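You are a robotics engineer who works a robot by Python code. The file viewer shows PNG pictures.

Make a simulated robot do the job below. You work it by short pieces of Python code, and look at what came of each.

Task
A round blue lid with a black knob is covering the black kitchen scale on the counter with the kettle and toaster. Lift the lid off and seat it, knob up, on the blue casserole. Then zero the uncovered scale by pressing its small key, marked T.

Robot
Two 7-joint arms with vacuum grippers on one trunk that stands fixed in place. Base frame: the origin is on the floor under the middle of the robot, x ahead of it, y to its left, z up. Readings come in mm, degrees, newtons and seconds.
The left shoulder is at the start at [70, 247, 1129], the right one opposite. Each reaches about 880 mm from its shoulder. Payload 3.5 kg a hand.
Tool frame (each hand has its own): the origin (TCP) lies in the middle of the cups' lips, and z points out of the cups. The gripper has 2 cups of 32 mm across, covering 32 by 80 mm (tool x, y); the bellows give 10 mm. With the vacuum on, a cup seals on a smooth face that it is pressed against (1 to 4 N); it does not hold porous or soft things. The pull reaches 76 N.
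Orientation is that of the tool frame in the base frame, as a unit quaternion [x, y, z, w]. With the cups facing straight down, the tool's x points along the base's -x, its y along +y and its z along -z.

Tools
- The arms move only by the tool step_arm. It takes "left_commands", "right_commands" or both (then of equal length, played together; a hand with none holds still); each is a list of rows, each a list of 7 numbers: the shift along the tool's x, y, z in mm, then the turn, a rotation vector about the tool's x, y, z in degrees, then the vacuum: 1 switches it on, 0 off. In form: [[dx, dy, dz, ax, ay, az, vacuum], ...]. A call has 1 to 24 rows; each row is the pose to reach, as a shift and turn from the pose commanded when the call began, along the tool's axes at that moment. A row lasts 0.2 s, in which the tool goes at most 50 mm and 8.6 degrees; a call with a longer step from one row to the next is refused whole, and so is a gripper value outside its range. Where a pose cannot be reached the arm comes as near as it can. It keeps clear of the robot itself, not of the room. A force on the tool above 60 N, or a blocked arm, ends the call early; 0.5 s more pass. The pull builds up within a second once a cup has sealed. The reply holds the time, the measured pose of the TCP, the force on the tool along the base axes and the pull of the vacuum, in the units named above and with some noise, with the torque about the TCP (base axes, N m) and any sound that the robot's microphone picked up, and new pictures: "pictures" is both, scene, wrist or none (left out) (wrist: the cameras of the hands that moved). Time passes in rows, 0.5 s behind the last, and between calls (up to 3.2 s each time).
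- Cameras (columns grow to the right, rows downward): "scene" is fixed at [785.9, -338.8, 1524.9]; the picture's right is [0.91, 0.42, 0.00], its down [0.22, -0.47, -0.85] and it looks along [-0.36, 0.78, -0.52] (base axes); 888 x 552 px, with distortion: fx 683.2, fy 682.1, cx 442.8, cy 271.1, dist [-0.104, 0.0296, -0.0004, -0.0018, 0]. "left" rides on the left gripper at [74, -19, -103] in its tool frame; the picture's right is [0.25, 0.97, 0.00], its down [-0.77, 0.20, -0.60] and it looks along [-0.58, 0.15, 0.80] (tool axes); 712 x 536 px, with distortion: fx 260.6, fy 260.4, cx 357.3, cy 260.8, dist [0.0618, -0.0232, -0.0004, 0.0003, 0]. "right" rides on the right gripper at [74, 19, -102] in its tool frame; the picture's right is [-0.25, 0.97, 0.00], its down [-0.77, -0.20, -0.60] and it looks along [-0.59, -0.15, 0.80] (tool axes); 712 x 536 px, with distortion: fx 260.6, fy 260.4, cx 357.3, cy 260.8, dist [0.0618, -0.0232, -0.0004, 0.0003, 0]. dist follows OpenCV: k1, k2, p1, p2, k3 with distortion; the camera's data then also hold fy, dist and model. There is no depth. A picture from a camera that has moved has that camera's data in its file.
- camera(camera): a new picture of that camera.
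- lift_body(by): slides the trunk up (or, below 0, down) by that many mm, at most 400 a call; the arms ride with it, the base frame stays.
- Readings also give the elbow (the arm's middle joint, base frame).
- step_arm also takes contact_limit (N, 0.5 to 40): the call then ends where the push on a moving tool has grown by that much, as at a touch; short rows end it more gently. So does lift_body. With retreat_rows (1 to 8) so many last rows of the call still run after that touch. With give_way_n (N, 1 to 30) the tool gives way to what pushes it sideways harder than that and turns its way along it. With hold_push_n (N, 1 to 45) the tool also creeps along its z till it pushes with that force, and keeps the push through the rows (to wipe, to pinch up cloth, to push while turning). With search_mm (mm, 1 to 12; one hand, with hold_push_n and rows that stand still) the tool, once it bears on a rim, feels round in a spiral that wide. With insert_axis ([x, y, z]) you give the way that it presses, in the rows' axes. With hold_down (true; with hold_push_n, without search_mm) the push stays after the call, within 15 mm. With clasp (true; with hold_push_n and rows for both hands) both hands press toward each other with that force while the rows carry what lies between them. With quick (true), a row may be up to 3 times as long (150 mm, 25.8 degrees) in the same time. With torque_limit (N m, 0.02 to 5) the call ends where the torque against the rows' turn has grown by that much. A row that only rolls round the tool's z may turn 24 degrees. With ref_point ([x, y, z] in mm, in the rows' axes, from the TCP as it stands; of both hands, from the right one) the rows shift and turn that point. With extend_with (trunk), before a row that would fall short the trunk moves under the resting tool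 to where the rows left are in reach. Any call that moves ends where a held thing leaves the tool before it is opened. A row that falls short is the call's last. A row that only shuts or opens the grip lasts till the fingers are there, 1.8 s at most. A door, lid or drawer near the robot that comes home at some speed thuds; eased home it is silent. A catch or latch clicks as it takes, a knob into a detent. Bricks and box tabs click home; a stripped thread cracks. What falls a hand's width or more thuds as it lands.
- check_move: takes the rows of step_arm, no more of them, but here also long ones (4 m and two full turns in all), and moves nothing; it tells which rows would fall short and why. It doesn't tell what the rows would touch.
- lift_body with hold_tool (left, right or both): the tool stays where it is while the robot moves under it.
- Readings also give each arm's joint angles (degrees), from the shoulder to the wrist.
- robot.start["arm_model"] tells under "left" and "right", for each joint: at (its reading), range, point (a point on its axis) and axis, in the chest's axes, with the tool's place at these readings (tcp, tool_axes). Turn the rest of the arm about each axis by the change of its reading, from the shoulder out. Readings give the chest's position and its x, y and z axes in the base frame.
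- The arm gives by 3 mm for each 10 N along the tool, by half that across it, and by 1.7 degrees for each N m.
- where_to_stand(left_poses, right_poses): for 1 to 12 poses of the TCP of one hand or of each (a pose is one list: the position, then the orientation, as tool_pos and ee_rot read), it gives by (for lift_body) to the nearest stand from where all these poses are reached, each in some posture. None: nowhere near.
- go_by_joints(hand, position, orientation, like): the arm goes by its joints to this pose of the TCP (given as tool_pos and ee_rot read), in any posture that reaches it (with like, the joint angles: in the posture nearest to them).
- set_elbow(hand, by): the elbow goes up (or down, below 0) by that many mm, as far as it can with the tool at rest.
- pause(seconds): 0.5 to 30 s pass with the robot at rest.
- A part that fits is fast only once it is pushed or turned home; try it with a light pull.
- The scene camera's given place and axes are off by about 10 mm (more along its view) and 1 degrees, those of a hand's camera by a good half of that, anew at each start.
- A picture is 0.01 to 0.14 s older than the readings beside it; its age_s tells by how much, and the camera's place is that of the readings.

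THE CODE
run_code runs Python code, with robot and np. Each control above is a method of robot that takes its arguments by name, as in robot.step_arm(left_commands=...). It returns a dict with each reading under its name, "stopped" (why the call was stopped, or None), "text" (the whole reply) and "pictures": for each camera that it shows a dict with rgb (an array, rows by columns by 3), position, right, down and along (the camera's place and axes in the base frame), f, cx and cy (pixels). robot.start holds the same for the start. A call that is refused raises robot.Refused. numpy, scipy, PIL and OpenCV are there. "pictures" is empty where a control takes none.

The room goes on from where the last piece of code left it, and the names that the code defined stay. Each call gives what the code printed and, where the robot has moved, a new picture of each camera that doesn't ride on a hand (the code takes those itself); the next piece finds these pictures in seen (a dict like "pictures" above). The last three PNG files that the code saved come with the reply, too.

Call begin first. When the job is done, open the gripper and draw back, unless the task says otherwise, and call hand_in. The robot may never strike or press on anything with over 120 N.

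Request:
begin()

```text
The code runs in /workdir/runs/start0.
time_s: 0.0
left_tool_pos: [404.9, 490.2, 1212.5]
left_ee_rot: [0.0, 1.0, 0.001, 0.0]
left_ft_force: [-0.3, 0.9, 0.0]
left_wrist_torque: [0.0, -0.03, 0.01]
left_pull: 0.0
left_joint angles: [158.2, -2.8, -63.1, 94.4, -60.3, -66.2, -3.1]
left_elbow: [215.4, 257.3, 1456.0]
right_tool_pos: [458.3, 17.3, 1192.0]
right_ee_rot: [-0.001, 1.0, 0.0, -0.001]
right_ft_force: [0.1, -0.9, -1.0]
right_wrist_torque: [-0.01, 0.01, 0.0]
right_pull: 0.0
right_joint angles: [154.1, -4.4, 55.3, 84.6, 55.4, -67.3, 0.0]
right_elbow: [242.0, -198.3, 1439.4]
trunk travel left (down, up): [-625.0, 215.0]
chest position: [0.8, -0.4, 1129.2]
chest axes: [[1.0, 0.0, -0.0001], [0.0, 1.0, -0.0001], [0.0001, 0.0001, 1.0]]
at 0 s; pictures: scene
```

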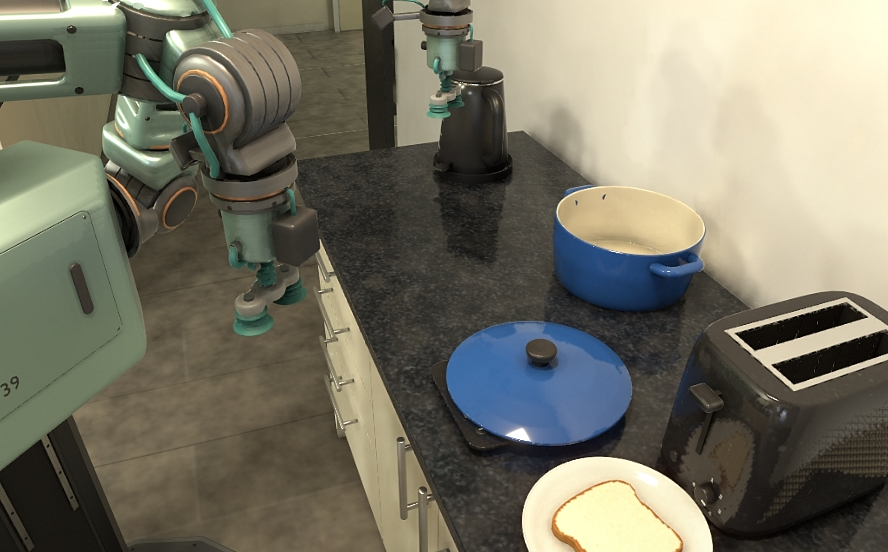

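```python
from PIL import Image
import cv2, json
print({k:(v if k not in('pictures',) else list(v)) for k,v in robot.start.items()})
for c in ['left','right','scene']:
    r=robot.camera(camera=c)
    p=r['pictures'][c]
    print(c,{k:v for k,v in p.items() if k!='rgb'})
    im=Image.fromarray(p['rgb'])
    im.resize((im.width*2,im.height*2),Image.LANCZOS).save(c+'.png')
```

```text
{'stopped': None, 'text': 'time_s: 0.0\nleft_tool_pos: [404.9, 490.2, 1212.5]\nleft_ee_rot: [0.0, 1.0, 0.001, 0.0]\nleft_ft_force: [-0.3, 0.9, 0.0]\nleft_wrist_torque: [0.0, -0.03, 0.01]\nleft_pull: 0.0\nleft_joint angles: [158.2, -2.8, -63.1, 94.4, -60.3, -66.2, -3.1]\nleft_elbow: [215.4, 257.3, 1456.0]\nright_tool_pos: [458.3, 17.3, 1192.0]\nright_ee_rot: [-0.001, 1.0, 0.0, -0.001]\nright_ft_force: [0.1, -0.9, -1.0]\nright_wrist_torque: [-0.01, 0.01, 0.0]\nright_pull: 0.0\nright_joint angles: [154.1, -4.4, 55.3, 84.6, 55.4, -67.3, 0.0]\nright_elbow: [242.0, -198.3, 1439.4]\ntrunk travel left (down, up): [-625.0, 215.0]\nchest position: [0.8, -0.4, 1129.2]\nchest axes: [[1.0, 0.0, -0.0001], [0.0, 1.0, -0.0001], [0.0001, 0.0001, 1.0]]', 'time_s': 0.0, 'left_tool_pos': [404.9, 490.2, 1212.5], 'left_ee_rot': [0.0, 1.0, 0.001, 0.0], 'left_ft_force': [-0.3, 0.9, 0.0], 'left_wrist_torque': [0.0, -0.03, 0.01], 'left_pull': 0.0, 'left_joint angles': [158.2, -2.8, -63.1, 94.4, -60.3, -66.2, -3.1], 'left_elbow': [215.4, 257.3, 1456.0], 'right_tool_pos': [458.3, 17.3, 1192.0], 'right_ee_rot': [-0.001, 1.0, 0.0, -0.001], 'right_ft_force': [0.1, -0.9, -1.0], 'right_wrist_torque': [-0.01, 0.01, 0.0], 'right_pull': 0.0, 'right_joint angles': [154.1, -4.4, 55.3, 84.6, 55.4, -67.3, 0.0], 'right_elbow': [242.0, -198.3, 1439.4], 'trunk travel left (down, up)': [-625.0, 215.0], 'chest position': [0.8, -0.4, 1129.2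], 'chest axes': [[1.0, 0.0, -0.0001], [0.0, 1.0, -0.0001], [0.0001, 0.0001, 1.0]], 'pictures': ['scene', 'right', 'left'], 'arm_model': {'left': {'at': [158.15, -2.76, -63.13, 94.41, -60.35, -66.17, -3.05], 'range': [[-66.0, 170.0], [-23.0, 147.0], [-147.0, 147.0], [2.0, 144.0], [-84.0, 84.0], [-115.0, 115.0], [-172.0, 172.0]], 'point': [[69.9, 174.0, 0.1], [69.9, 246.5, 0.1], [109.7, 241.4, 99.5], [216.2, 257.0, 327.3], [332.6, 486.0, 304.8], [403.5, 489.8, 273.4], [403.5, 489.9, 218.4]], 'axis': [[0.0, -1.0, -0.0001], [-0.9282, -0.0001, 0.372], [-0.3716, 0.0484, -0.9271], [-0.8199, 0.4514, 0.3521], [0.404, 0.0203, 0.9145], [0.0531, -0.9986, -0.0012], [0.0006, -0.0012, 1.0]], 'slides': [False, False, False, False, False, False, False], 'tcp': [403.4, 490.1, 83.4], 'tool_axes': [[-1.0, 0.0002, 0.0006], [0.0002, 1.0, 0.0012], [-0.0006, 0.0012, -1.0]]}, 'right': {'at': [154.13, -4.39, 55.3, 84.61, 55.39, -67.25, 0.01], 'range': [[-66.0, 170.0], [-23.0, 147.0], [-147.0, 147.0], [2.0, 144.0], [-84.0, 84.0], [-115.0, 115.0], [-172.0, 172.0]], 'point': [[69.9, -174.4, 0.1], [69.9, -246.9, 0.0], [116.5, -238.7, 96.2], [240.3, -194.1, 311.1], [386.4, 16.7, 283.6], [458.1, 16.7, 253.5], [458.0, 16.8, 198.5]], 'axis': [[0.0, -1.0, -0.0001], [0.8998, 0.0001, -0.4362], [0.4349, 0.0764, 0.8972], [-0.7588, 0.5676, 0.3195], [-0.3875, 0.001, -0.9219], [0.0, -1.0, -0.001], [-0.0008, 0.001, -1.0]], 'slides': [False, False, False, False, False, False, False], 'tcp': [457.9, 16.9, 63.5], 'tool_axes': [[-1.0, 0.0002, 0.0008], [0.0002, 1.0, 0.001], [-0.0008, 0.001, -1.0]]}}}
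left {'position': array([ 329.3,  470.2, 1313.9]), 'right': array([-2.525e-01,  9.676e-01,  2.000e-04]), 'down': array([0.7716, 0.2012, 0.6034]), 'along': array([ 0.5838,  0.1526, -0.7974]), 'f': 260.6, 'cx': 357.3, 'cy': 260.8, 'fy': 260.4, 'dist': array([ 0.0618, -0.0232, -0.0004,  0.0003,  0.    ]), 'model': 'radial', 'age_s': 0.055}
right {'position': array([ 383.5,   36.3, 1295. ]), 'right': array([0.2524, 0.9676, 0.0022]), 'down': array([ 0.7724, -0.2029,  0.6019]), 'along': array([ 0.5829, -0.1503, -0.7985]), 'f': 260.6, 'cx': 357.3, 'cy': 260.8, 'fy': 260.4, 'dist': array([ 0.0618, -0.0232, -0.0004,  0.0003,  0.    ]), 'model': 'radial', 'age_s': 0.047}
scene {'position': array([ 785.9, -338.8, 1524.9]), 'right': array([0.9088, 0.4173, 0.    ]), 'down': array([ 0.2168, -0.4723, -0.8544]), 'along': array([-0.3565,  0.7764, -0.5197]), 'f': 683.2, 'cx': 442.8, 'cy': 271.1, 'fy': 682.1, 'dist': array([-0.104 ,  0.0296, -0.0004, -0.0018,  0.    ]), 'model': 'radial', 'age_s': 0.055}
at 0 s; pictures: left.png, right.png, scene.png
```

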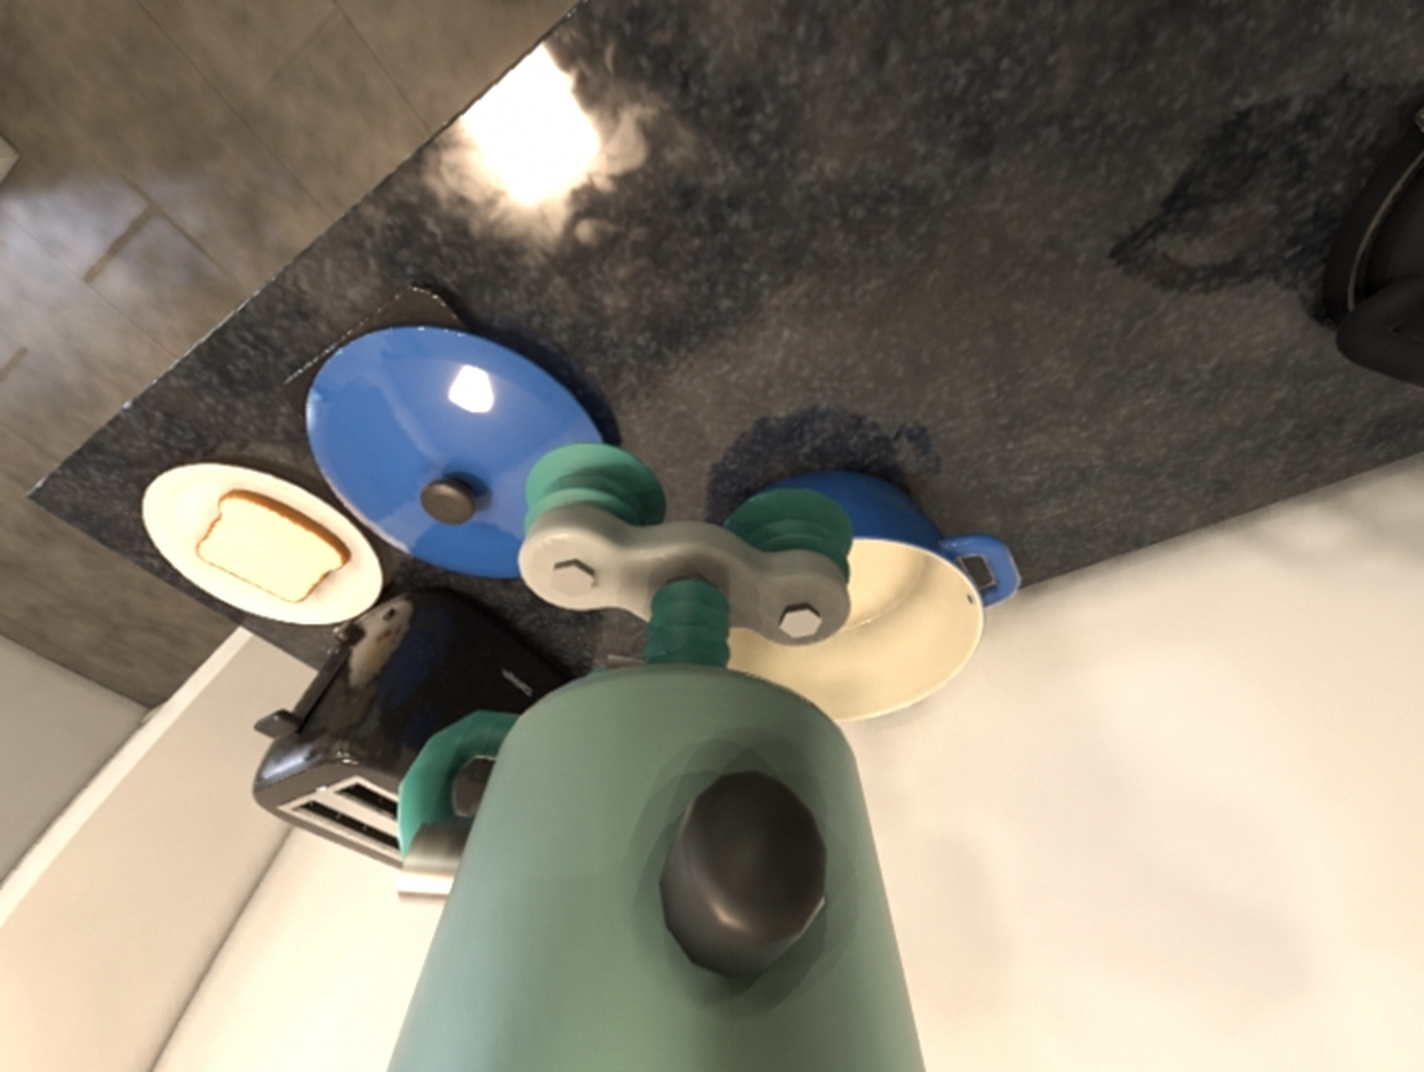

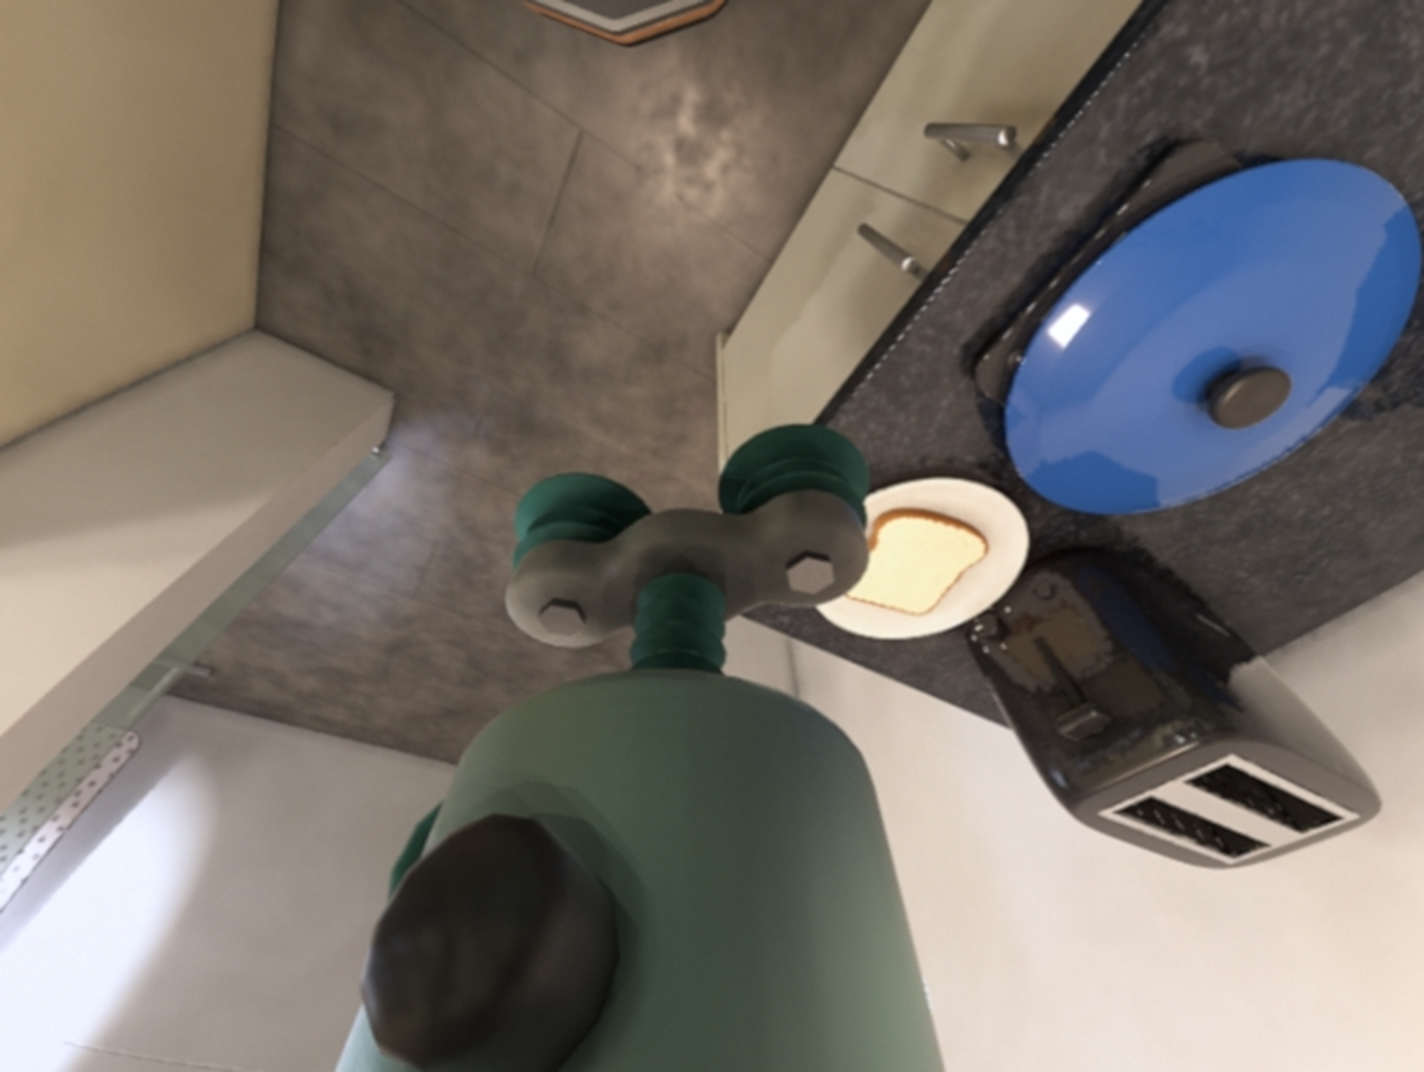

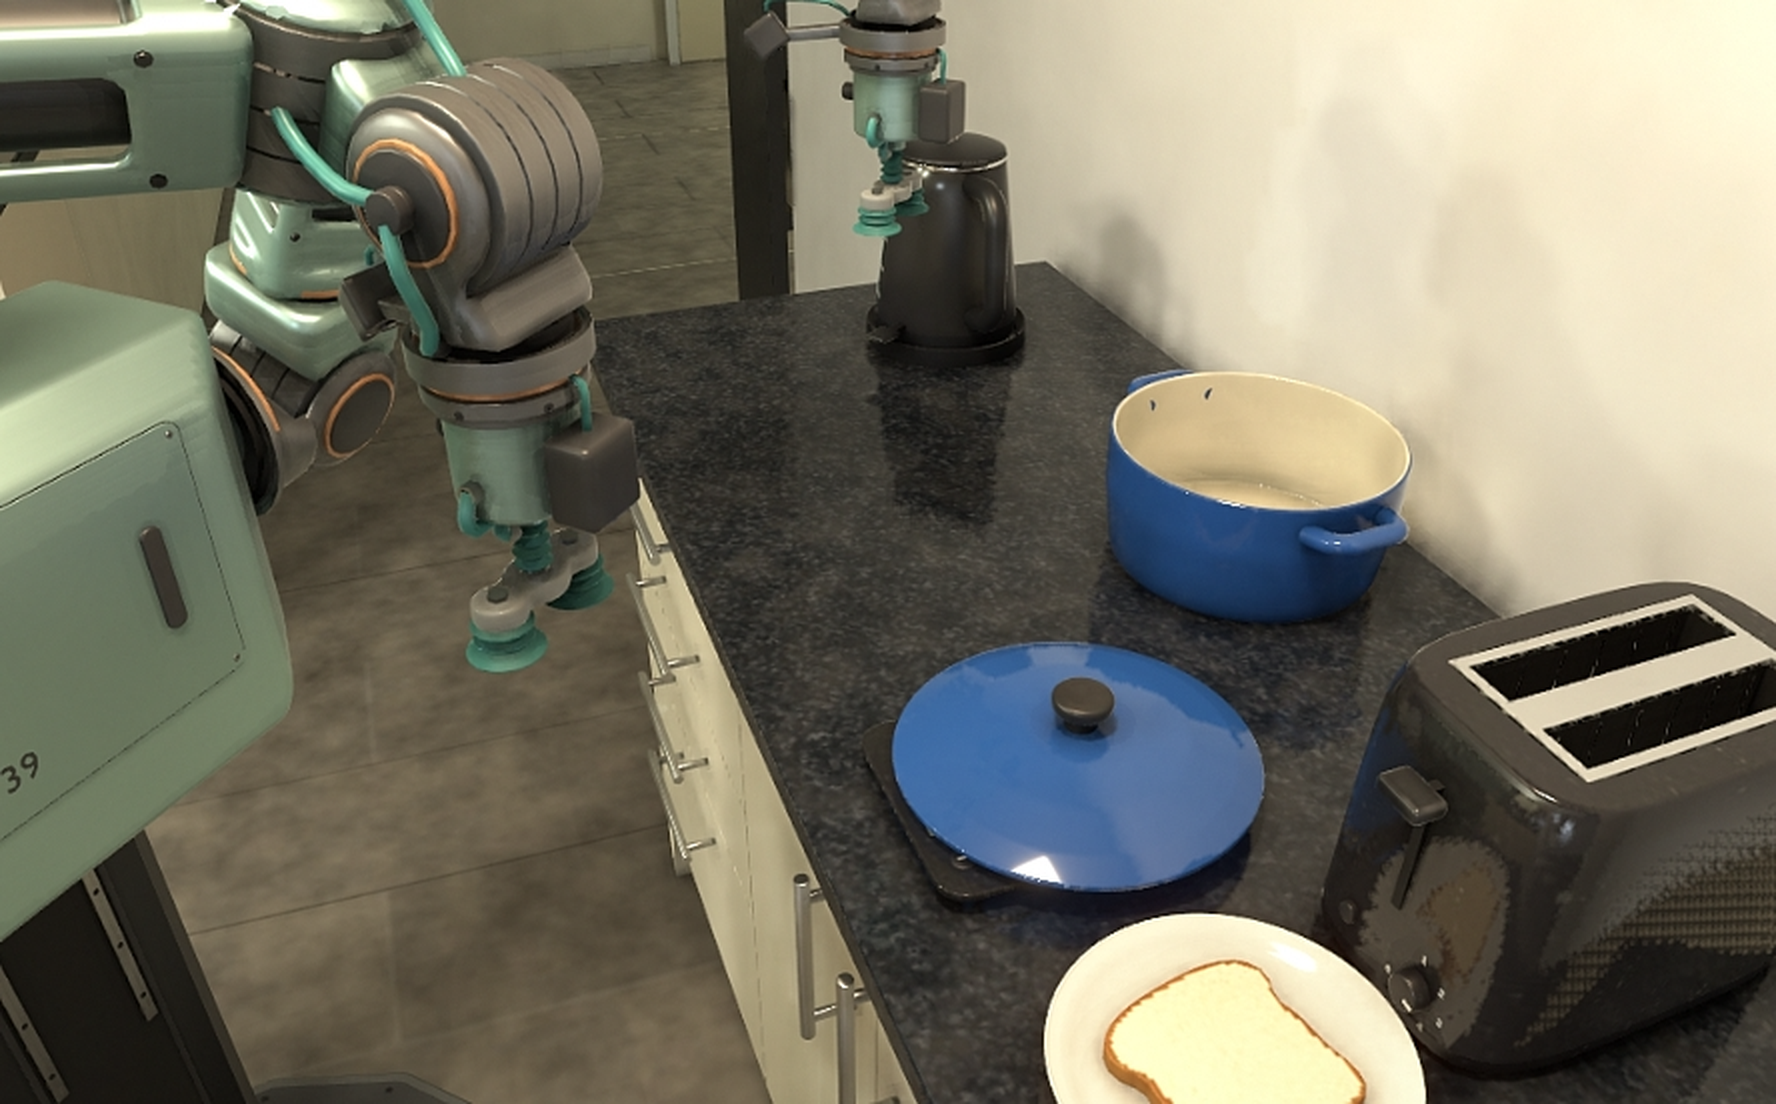

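```python
from scipy.spatial.transform import Rotation as Rot
from scipy.optimize import least_squares
def K(p): return np.array([[p['f'],0,p['cx']],[0,p.get('fy',p['f']),p['cy']],[0,0,1.]])
def Rc(p): return np.array([p['right'],p['down'],p['along']],float)
def ray(p,uv):
    uv=np.array(uv,float).reshape(-1,1,2)
    n=cv2.undistortPointsIter(uv,K(p),np.array(p['dist'],float),None,None,(cv2.TERM_CRITERIA_COUNT|cv2.TERM_CRITERIA_EPS,100,1e-9)).reshape(-1,2)
    d=np.c_[n,np.ones(len(n))]@Rc(p)
    return d/np.linalg.norm(d,axis=1)[:,None]
def proj(p,X):
    X=np.array(X,float).reshape(-1,3)
    c=(X-p['position'])@Rc(p).T
    uv,_=cv2.projectPoints(c,np.zeros(3),np.zeros(3),K(p),np.array(p['dist'],float))
    return uv.reshape(-1,2)
def onz(p,uv,z):
    d=ray(p,uv); o=np.array(p['position'])
    return o+d*((z-o[2])/d[:,2])[:,None]
def tri(obs):
    A=np.zeros((3,3));b=np.zeros(3)
    for p,uv in obs:
        d=ray(p,uv)[0];M=np.eye(3)-np.outer(d,d);A+=M;b+=M@p['position']
    X=np.linalg.solve(A,b)
    return X,[np.round(proj(p,X)[0]-uv,1) for p,uv in obs]
def shot(c,name=None,s=2):
    p=robot.camera(camera=c)['pictures'][c]
    if name: save(p,name,s)
    return p
def save(p,name,s=2,box=None):
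    im=Image.fromarray(p['rgb'])
    if box: im=im.crop(box)
    im.resize((int(im.width*s),int(im.height*s)),Image.LANCZOS).save(name+'.png')
P0={c:shot(c) for c in ['left','right','scene']}
S,L,R=P0['scene'],P0['left'],P0['right']
print(tri([(S,(541.5,349)),(L,(224,251)),(R,(625,198.5))]))
print(tri([(S,(541.5,349)),(L,(224,251))]))
print(tri([(S,(541.5,349)),(R,(625,198.5))]))
print(tri([(L,(224,251)),(R,(625,198.5))]))
# gripper cups as check
print(proj(S,[[458.3,17.3-24,1192],[458.3,17.3+24,1192],[404.9,490.2-24,1212.5],[404.9,490.2+24,1212.5]])*2)
```

```text
(array([608.75540465, 332.44641771, 982.27785758]), [array([-5.2,  6.9]), array([0.8, 1.9]), array([8.6, 2.3])])
(array([608.14022589, 335.78026293, 987.3856692 ]), [array([-4.5,  2.2]), array([1.8, 3.9])])
(array([610.31543462, 334.79252112, 981.41097898]), [array([-3.5,  6.7]), array([9.7, 2.7])])
(array([609.35922342, 328.76804819, 975.21684326]), [array([ 0.1, -0.9]), array([0.4, 1.1])])
[[491.74523207 681.81019609]
 [562.21213578 620.77807718]
 [870.27266406 253.99024886]
 [899.20670173 233.34212544]]
at 0 s; pictures: none, as the robot has not moved
```

```python
def circ_fit(obs,x0,fixed=None):
    def res(x):
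        out=[]
        for p,uv in obs:
            X=onz(p,uv,x[2])
            out.append(np.hypot(X[:,0]-x[0],X[:,1]-x[1])-x[3])
        return np.concatenate(out)
    s=least_squares(res,x0)
    return s.x,np.round(s.fun,1)
lidL=np.array([(306,420),(320,365),(360,335),(410,326),(480,340),(550,382),(600,435),(330,480),(380,535),(440,568),(500,578)])/2
lidR=np.array([(1005,430),(1020,365),(1070,285),(1150,213),(1240,170),(1310,158),(1380,178),(1418,240),(1400,335),(1330,420),(1230,484),(1120,514),(1040,495)])/2
lidS=np.array([(893,750),(920,690),(980,654),(1055,642),(1150,657),(1225,700),(1264,775),(1240,838),(1180,878),(1100,891),(1020,880),(940,838)])/2
print(circ_fit([(L,lidL),(R,lidR)],[609,329,930,120]))
print(circ_fit([(L,lidL),(R,lidR),(S,lidS)],[609,329,930,120]))
potS=np.array([(1112,425),(1140,388),(1215,372),(1300,381),(1375,413),(1410,460),(1390,492),(1310,509),(1220,502),(1140,468)])/2
potL=np.array([(860,538),(920,547),(965,575),(984,620),(965,668),(910,705),(845,721)])/2
print(circ_fit([(L,potL),(S,potS)],[690,640,1000,120]))
for z in (880,900,920): print(z,onz(L,np.array([(30,495),(580,2),(1424,452),(1025,587)])/2,z).round(), onz(R,np.array([(820,425),(1165,2),(1424,572),(1265,655)])/2,z).round(), onz(S,np.array([(597,322),(1045,262),(925,1100),(1500,615)])/2,z).round(),sep='\n')
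```

```text
(array([610.6187412 , 327.67618463, 929.94050251, 122.58586305]), array([-1.8, -1.4, -2.3, -3.4, -5.6, -7.5, -2.2, -4. , -0.7,  3.1,  2.3,
        1.5,  1.4,  3.8,  5.5,  4.2,  3.5,  2.6,  2.4,  2.6, -0.5, -3. ,
       -0.9,  0.2]))
(array([606.0651204 , 332.38218097, 939.79402595, 121.3562029 ]), array([ -2.2,  -1. ,  -1.4,  -2.4,  -4.8,  -7.5,  -3.5,  -5.7,  -4. ,
        -1.2,  -2.5,  11.8,  11.8,  12.1,  10.4,   5.1,   0.8,  -4.9,
        -9.8, -12.2, -14. , -11.3,  -1.1,   6.8,  -8.9,  -0.7,   8.1,
        13.9,  17.1,  15.1,   8.8,   3. ,  -0.6,  -5.1,  -8.4, -11.9]))
(array([ 643.51435471,  663.09582797, 1033.12496287,  116.38235427]), array([  9.9,   6.9,   1.3,  -5.8, -12.1, -19.4, -21.2,  -9.1,   0.4,
        10.9,  15.2,  12.7,  11.6,  10. ,   0.4,  -3. ,  -8.7]))
880
[[ 784.  -97.  880.]
 [ 300.  382.  880.]
 [ 406. 1162.  880.]
 [ 648.  916.  880.]]
[[ 608.   74.  880.]
 [ 399.  292.  880.]
 [ 937.  653.  880.]
 [1043.  537.  880.]]
[[-204.  955.  880.]
 [ 232. 1396.  880.]
 [ 610.   97.  880.]
 [ 870.  735.  880.]]
900
[[ 763.  -71.  900.]
 [ 301.  386.  900.]
 [ 402. 1130.  900.]
 [ 634.  895.  900.]]
[[ 597.   72.  900.]
 [ 399.  280.  900.]
 [ 911.  623.  900.]
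 [1011.  513.  900.]]
[[-173.  915.  900.]
 [ 250. 1342.  900.]
 [ 615.   84.  900.]
 [ 867.  701.  900.]]
920
[[ 742.  -45.  920.]
 [ 302.  390.  920.]
 [ 399. 1099.  920.]
 [ 619.  875.  920.]]
[[586.  70. 920.]
 [398. 268. 920.]
 [884. 594. 920.]
 [980. 489. 920.]]
[[-143.  875.  920.]
 [ 267. 1288.  920.]
 [ 621.   70.  920.]
 [ 865.  668.  920.]]
at 0 s; pictures: none, as the robot has not moved
```

```python
state={}
def upd(r):
    for k in r:
        if k.startswith('left_') or k.startswith('right_') or k=='time_s': state[k]=r[k]
    return r
upd(robot.start)
vac={'left':0,'right':0}
def pose(h): return np.array(state[h+'_tool_pos'],float),Rot.from_quat(state[h+'_ee_rot'])
DOWN=Rot.from_quat([0,1,0,0])
def yaw(a): return Rot.from_euler('z',a,degrees=True)*DOWN
def brief(r,h):
    print('t',r.get('time_s'),'stop',r.get('stopped'),'pos',r[h+'_tool_pos'],'q',r[h+'_ee_rot'],'F',r[h+'_ft_force'],'T',r[h+'_wrist_torque'],'pull',r[h+'_pull'])
    ex=[l for l in r['text'].split('\n') if not l.startswith(('left_','right_','time_s','trunk travel','chest '))]
    if ex: print('   ',ex)
def rows_to(h,pos,rot,step=30,astep=6,n=None,ease=True):
    p0,R0=pose(h)
    if rot is None: rot=R0
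    d=R0.inv().apply(np.array(pos,float)-p0); rv=(R0.inv()*rot).as_rotvec(degrees=True)
    if n is None: n=int(max(1,np.ceil(np.linalg.norm(d)/step),np.ceil(np.linalg.norm(rv)/astep)))
    return d,rv,n
def move(h,pos,rot=None,step=30,astep=6,verbose=True,**kw):
    while True:
        d,rv,n=rows_to(h,pos,rot,step,astep)
        m=min(n,24)
        rows=[list(d*(i+1)/n)+list(rv*(i+1)/n)+[vac[h]] for i in range(m)]
        rows=[[float(x) for x in r] for r in rows]
        r=upd(robot.step_arm(**{h+'_commands':rows},**kw))
        if verbose: brief(r,h)
        if m==n or r['stopped']: return r
def chk(h,pos,rot=None):
    d,rv,n=rows_to(h,pos,rot)
    r=robot.check_move(**{h+'_commands':[[float(x) for x in list(d)+list(rv)+[vac[h]]]]})
    print(r['text'])
chk('left',[600,400,1200],DOWN)
chk('left',[650,660,1060],DOWN)
chk('left',[610,330,950],DOWN)
chk('right',[610,330,950],DOWN)
```

```text
every row is in reach
left hand would fall short: row 1 (row 1: the arm is stretched; short by 32.0 mm and 0.0 degrees; no clear posture reaches the last pose from here; it does with the tool turned by [21.0, -21.0, 0.0] degrees about the base axes; with extend_with the robot looks for a place from which the rows are in reach)
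every row is in reach
right hand would fall short: row 1 (row 1: the arm would meet the robot's body; short by 334.0 mm and 0.0 degrees; no clear posture reaches the last pose from here; with extend_with the robot looks for a place from which the rows are in reach)
at 0 s; pictures: scene
```

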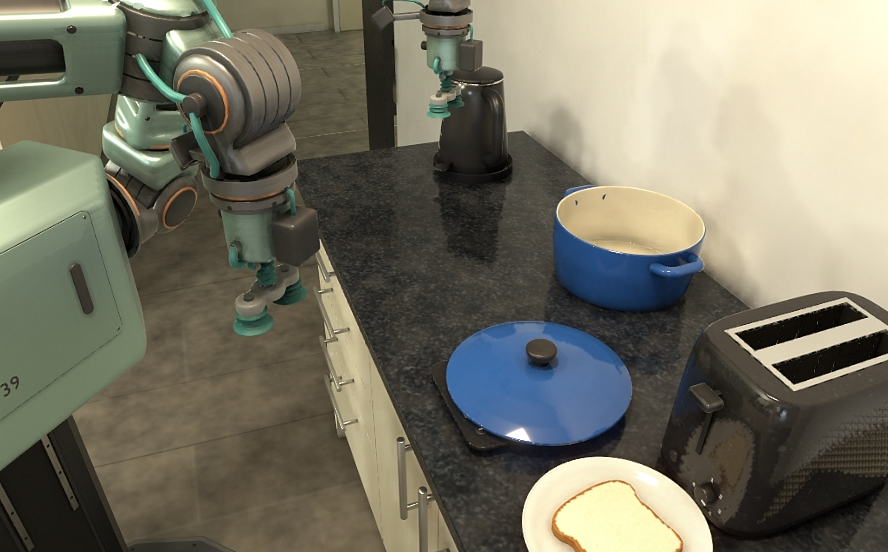

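```python
V=[]
move('left',[540,560,1200],DOWN)
V.append(shot('left','v0')); Sv=[(shot('scene'),pose('left'))]
move('left',[620,400,1180],DOWN)
V.append(shot('left','v1')); Sv.append((shot('scene'),pose('left')))
```

```text
t 2.5 stop None pos [540.1, 560.2, 1197.3] q [0.0, 1.0, 0.001, 0.0] F [-0.5, 0.1, -0.2] T [-0.02, 0.03, 0.0] pull 0.1
    ["left joints allow a turn about the tool's z of: [220.0, -290.0]"]
t 4.1 stop None pos [618.4, 400.6, 1181.4] q [0.0, 1.0, 0.001, -0.001] F [1.1, -0.7, 0.1] T [0.02, 0.01, -0.05] pull 0.0
    ["left joints allow a turn about the tool's z of: [240.0, -270.0]"]
at 4 s; pictures: scene, v0.png, v1.png
```

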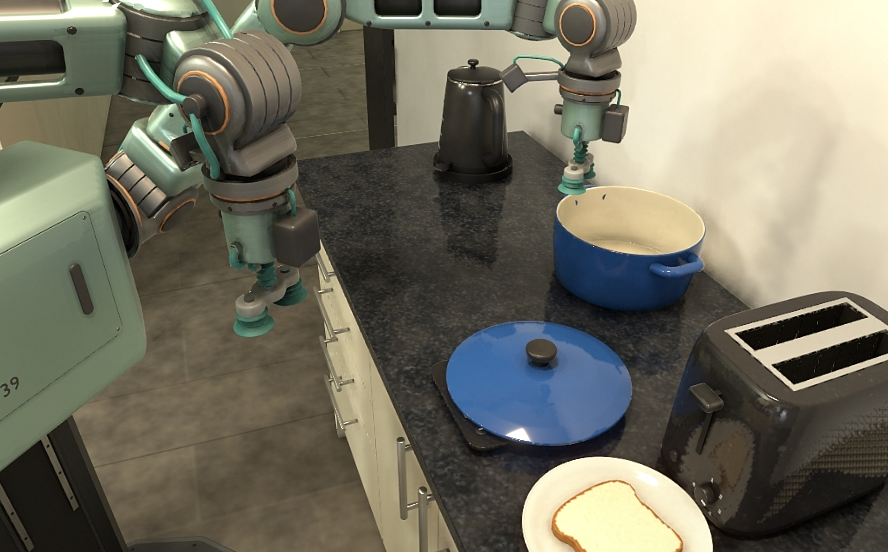

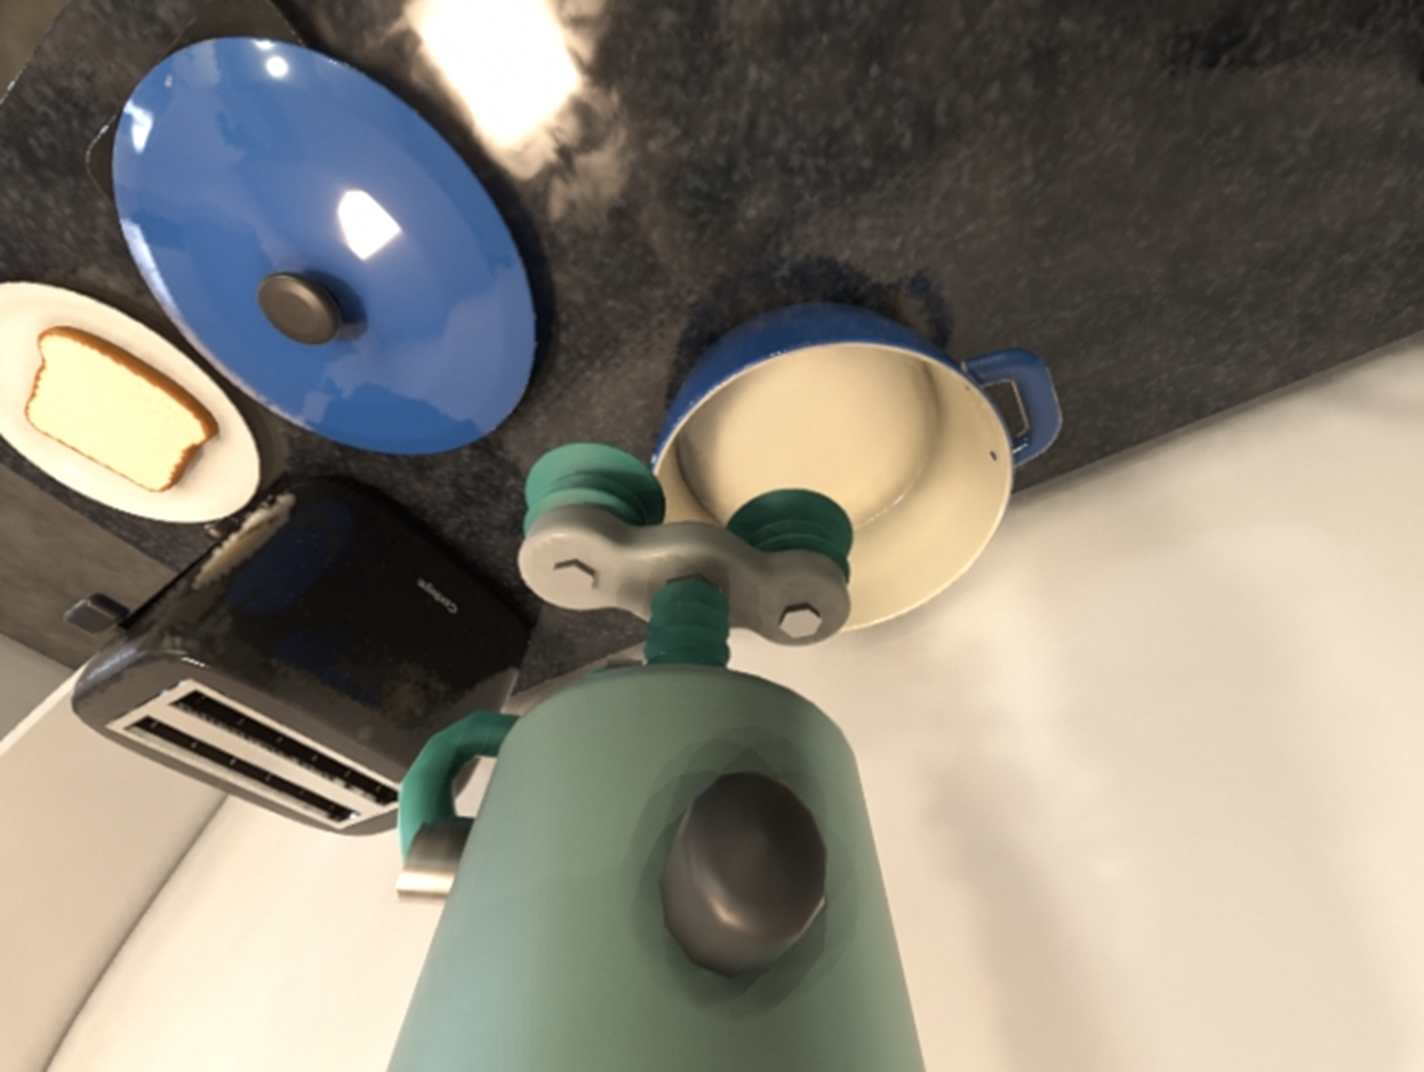

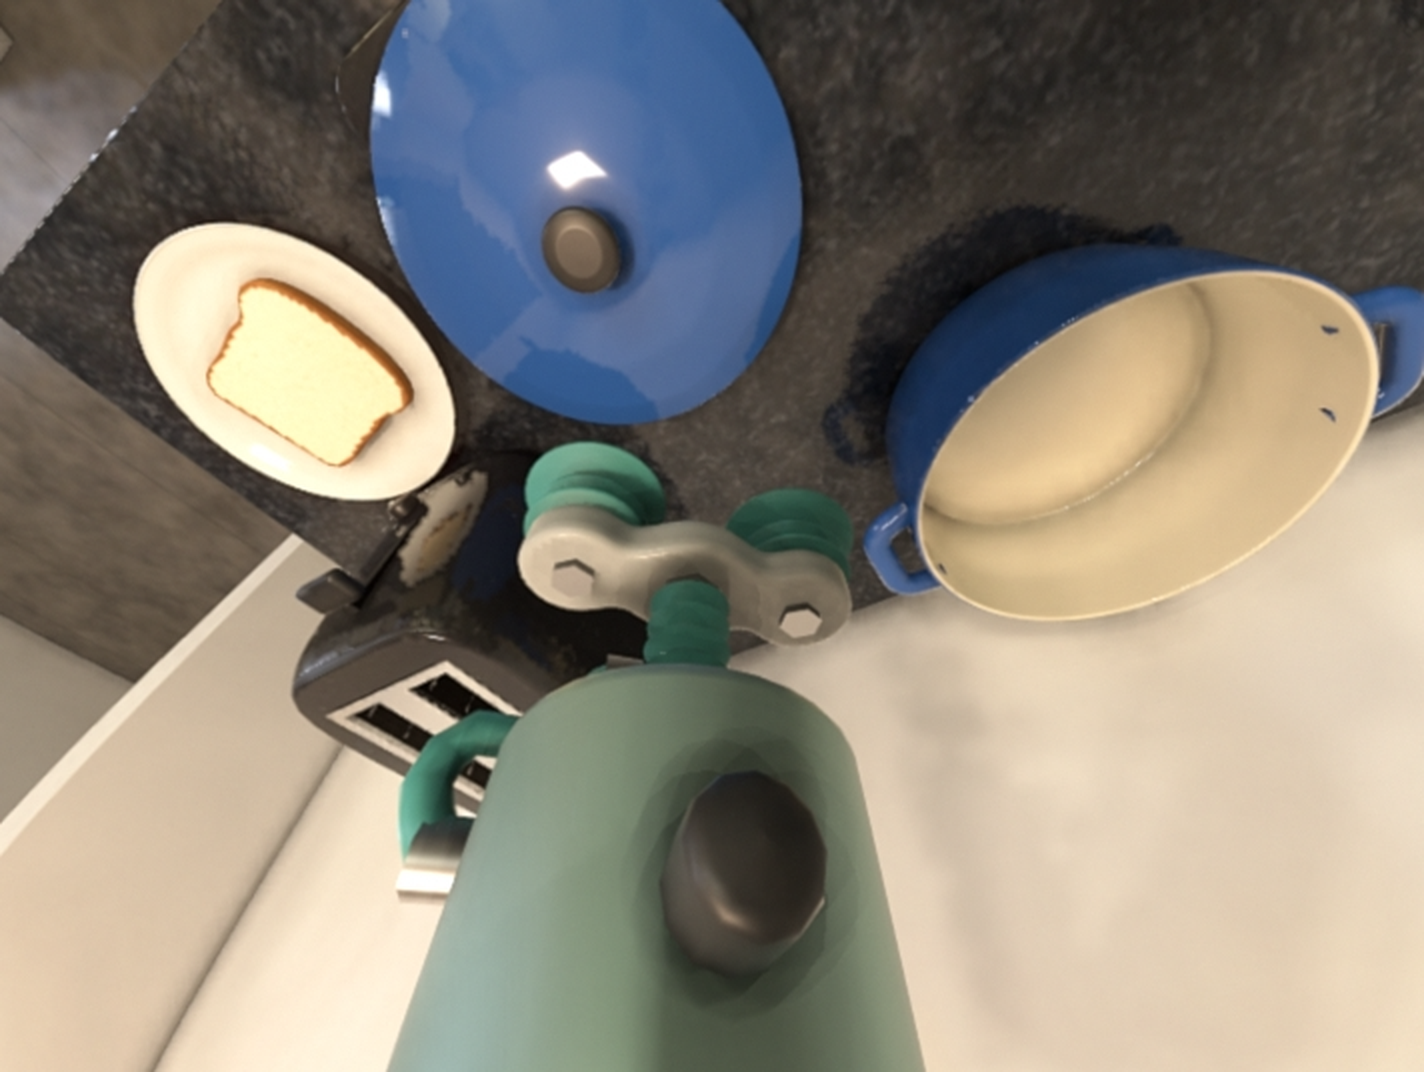

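```python
lid0=np.array([(113,170),(130,95),(180,50),(240,37),(330,58),(420,118),(490,200),(530,290),(535,360),(490,432),(420,454),(330,437),(240,385),(160,295)])/2
lid1=np.array([(371,130),(385,50),(760,60),(795,150),(800,250),(770,340),(700,405),(620,424),(530,402),(450,338),(395,245)])/2
pot0=np.array([(655,470),(700,400),(770,355),(850,342),(930,360),(990,402),(1013,470),(990,548),(930,600),(860,628)])/2
pot1=np.array([(917,520),(945,435),(1020,355),(1120,298),(1240,271),(1330,286),(1378,360),(1355,448),(1270,540),(1160,599),(1050,620),(960,598)])/2
print(circ_fit([(L,lidL),(V[0],lid0),(V[1],lid1)],[609,329,930,120]))
print(circ_fit([(L,potL),(V[0],pot0),(V[1],pot1)],[650,660,1020,120]))
print(tri([(L,(224,251)),(V[0],(295/2,309/2)),(V[1],(576/2,252/2))]))
VP=[pose('left')]
move('left',[600,330,1130],yaw(0))
V.append(shot('left','v2')); Sv.append((shot('scene'),pose('left')))
move('left',[570,400,1130],yaw(70))
V.append(shot('left','v3')); Sv.append((shot('scene'),pose('left')))
```

```text
(array([618.0119626 , 327.43703746, 924.36079178, 123.19112066]), array([ 1.7,  3.1,  2.6,  1.4, -1.4, -4.5, -0.8, -2.2, -0.8,  1.6, -0.1,
        0.6,  1.2,  0.7,  0.5, -0.1, -1. , -1.1, -0.3,  0.9,  0. , -0.3,
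       -1.5, -2.3, -3.5,  0.3,  0.3, -0.9, -0.1,  1.1,  2.4,  1.5,  1.2,
        1.3, -0. , -1.2]))
(array([ 657.27125143,  670.75379462, 1009.20035303,  121.35384374]), array([ 0.7,  0.1, -1.3, -1.5, -0.2, -1.9, -2.5,  0.3,  0.7,  1.6, -0.2,
       -2.1, -0.5,  0.1,  3.2,  0.9, -0.2, -0.2,  0.4,  0.3, -0.7, -1.4,
        0.4,  0.9,  1.2,  0.7,  0.5,  0.6,  0.1]))
(array([619.79828494, 323.72936287, 965.97945119]), [array([-0.6,  0.3]), array([1.3, 0.5]), array([-0.2, -0.9])])
t 5.9 stop None pos [599.2, 329.5, 1133.1] q [-0.001, 1.0, -0.002, 0.0] F [-0.3, -0.3, 0.3] T [0.05, 0.01, 0.03] pull 0.0
    ["left joints allow a turn about the tool's z of: [220.0, -230.0]"]
t 8.8 stop None pos [570.1, 399.5, 1128.4] q [-0.572, 0.82, 0.0, 0.002] F [-0.3, 0.6, -0.9] T [-0.01, 0.0, 0.0] pull 0.1
    ["left joints allow a turn about the tool's z of: [270.0, -170.0]"]
at 9 s; pictures: scene, v2.png, v3.png
```

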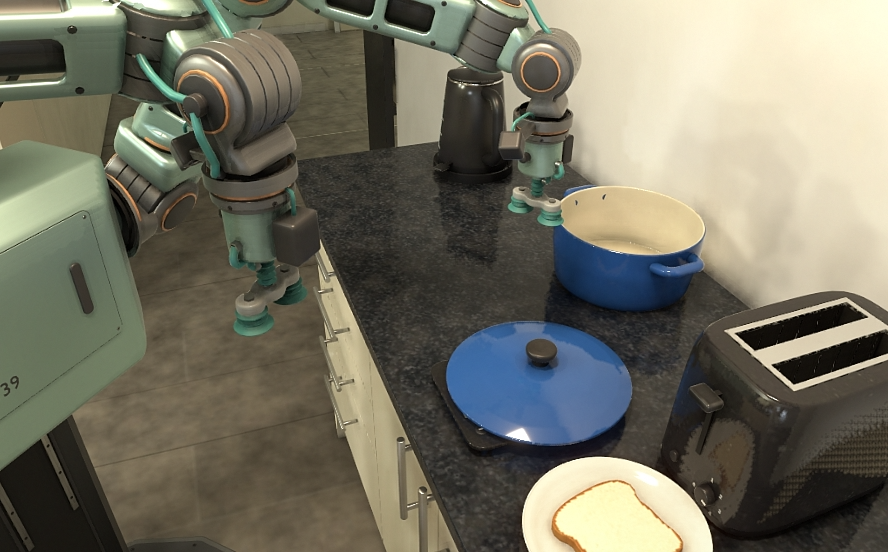

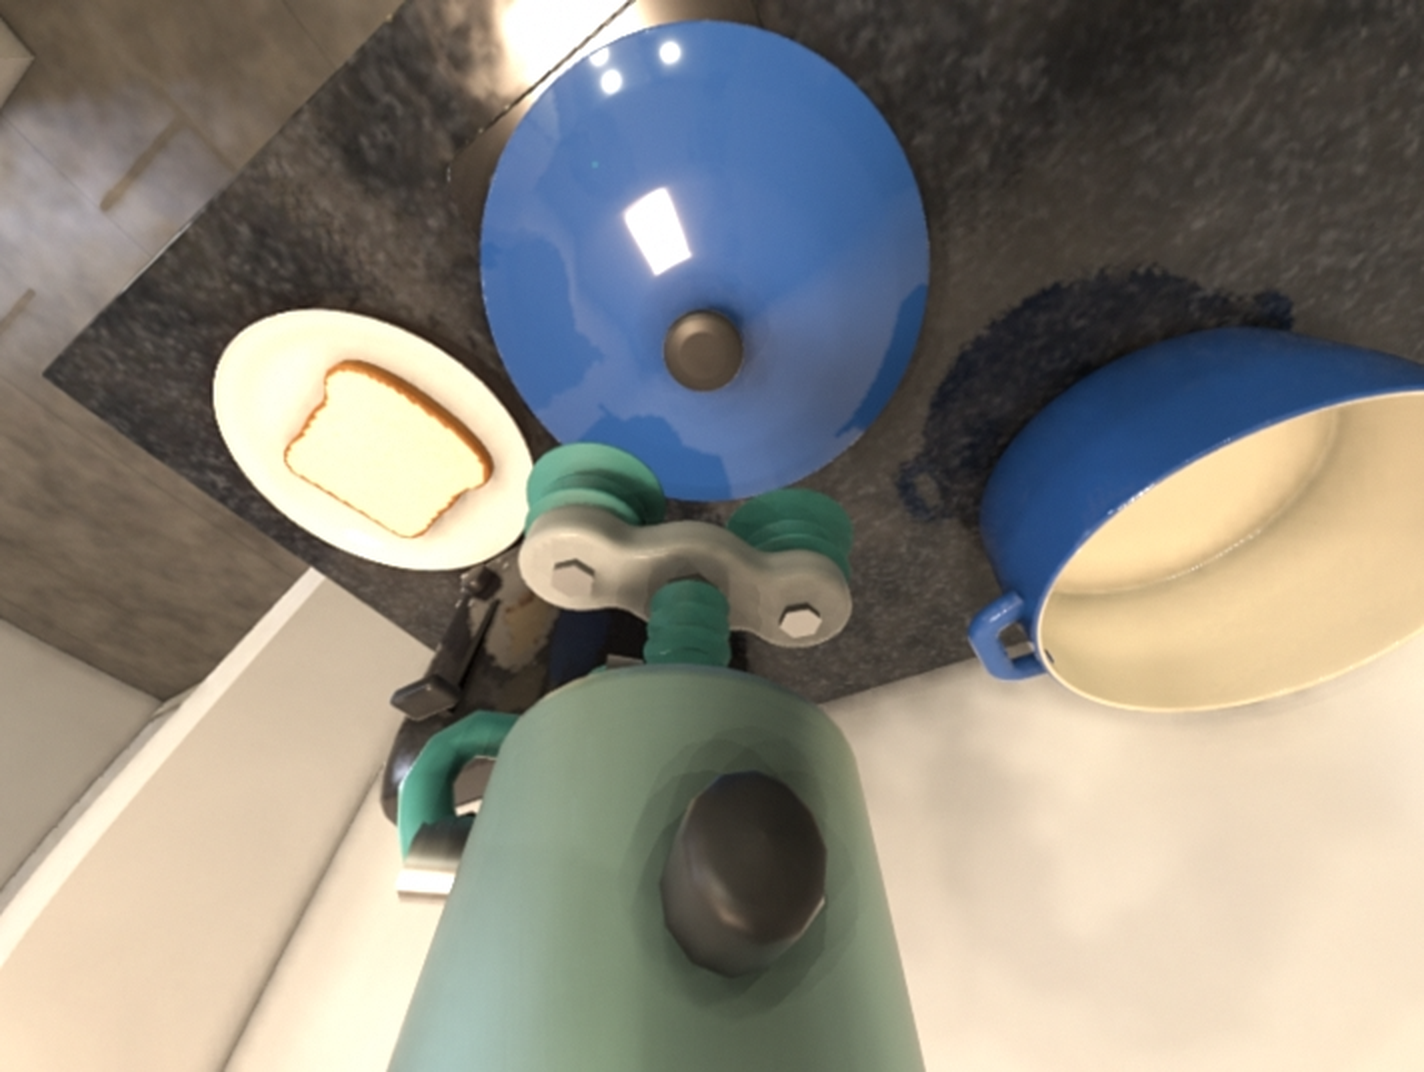

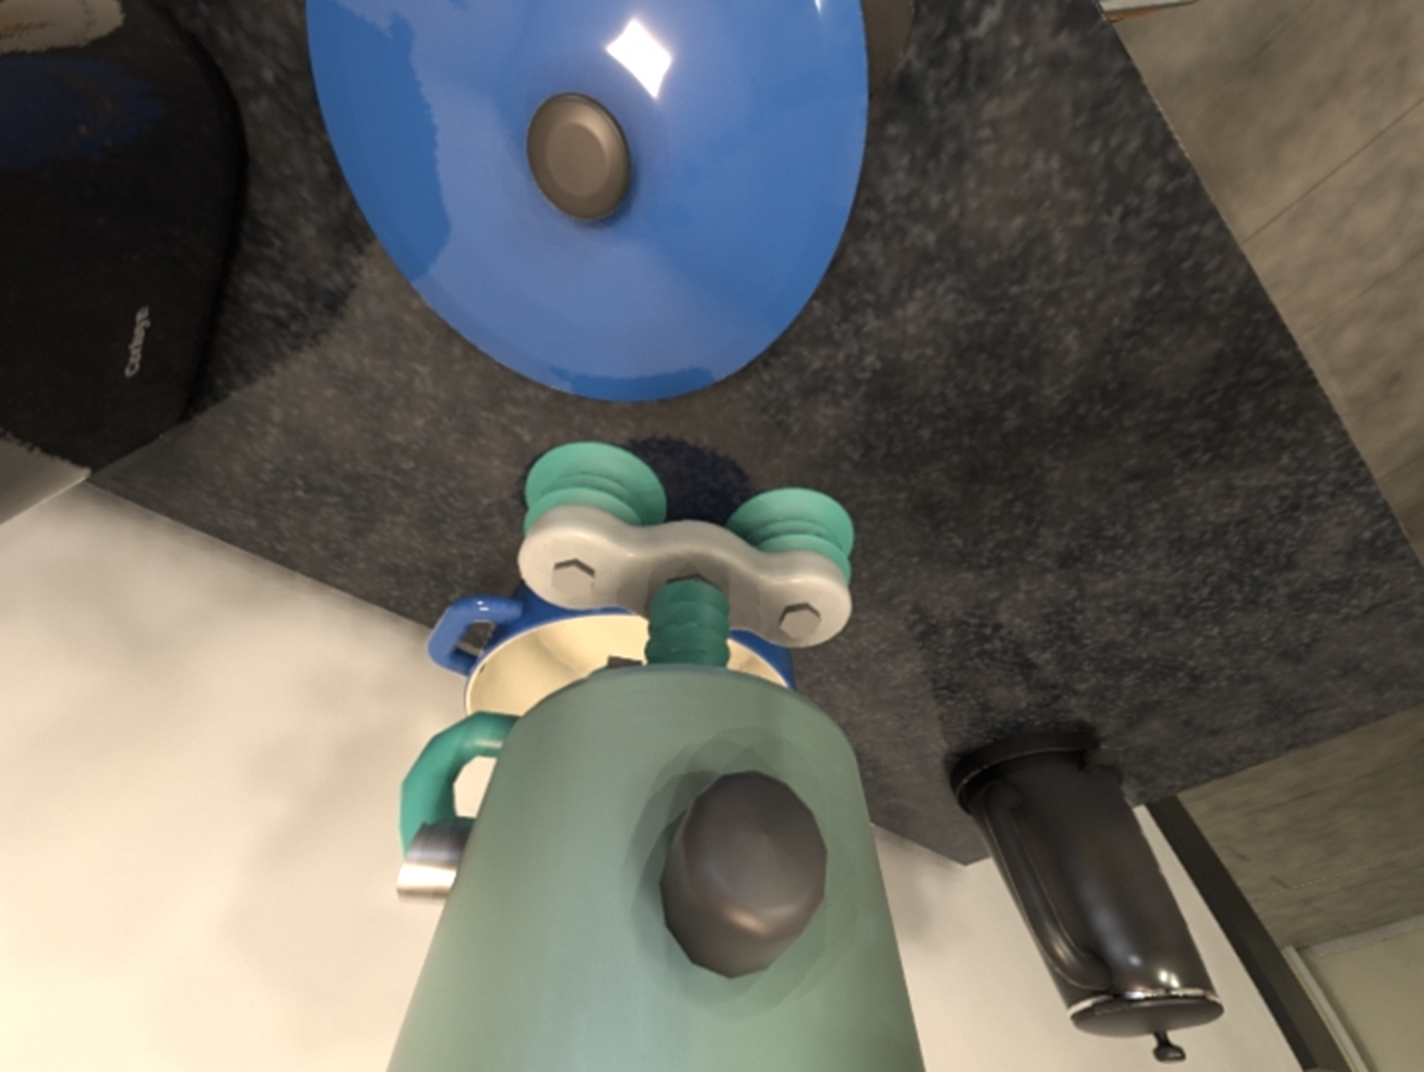

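```python
def view(pos,rot,name):
    move('left',pos,rot)
    robot.pause(seconds=0.5)
    V.append(shot('left',name)); r=upd(robot.camera(camera='scene')); Sv.append((r['pictures']['scene'],pose('left')))
view([570,400,1160],yaw(170),'v4')
view([590,610,1160],yaw(110),'v5')
view([590,610,1160],yaw(30),'v6')
```

```text
t 12.7 stop None pos [573.4, 400.4, 1160.0] q [0.996, -0.087, 0.001, 0.003] F [-0.4, -0.5, 0.8] T [0.0, 0.01, 0.03] pull 0.2
    ["left joints allow a turn about the tool's z of: [360.0, -70.0]"]
t 15.9 stop None pos [587.0, 608.9, 1160.5] q [0.819, -0.574, 0.0, 0.0] F [0.3, 0.8, 0.2] T [0.0, -0.04, 0.0] pull 0.1
    ["left joints allow a turn about the tool's z of: [90.0, -140.0]"]
t 19.6 stop None pos [590.4, 610.4, 1159.2] q [-0.26, 0.966, 0.003, -0.003] F [-0.2, -0.9, 0.5] T [0.0, -0.02, -0.01] pull 0.0
    ["left joints allow a turn about the tool's z of: [10.0, -220.0]"]
at 20 s; pictures: scene, v4.png, v5.png, v6.png
```

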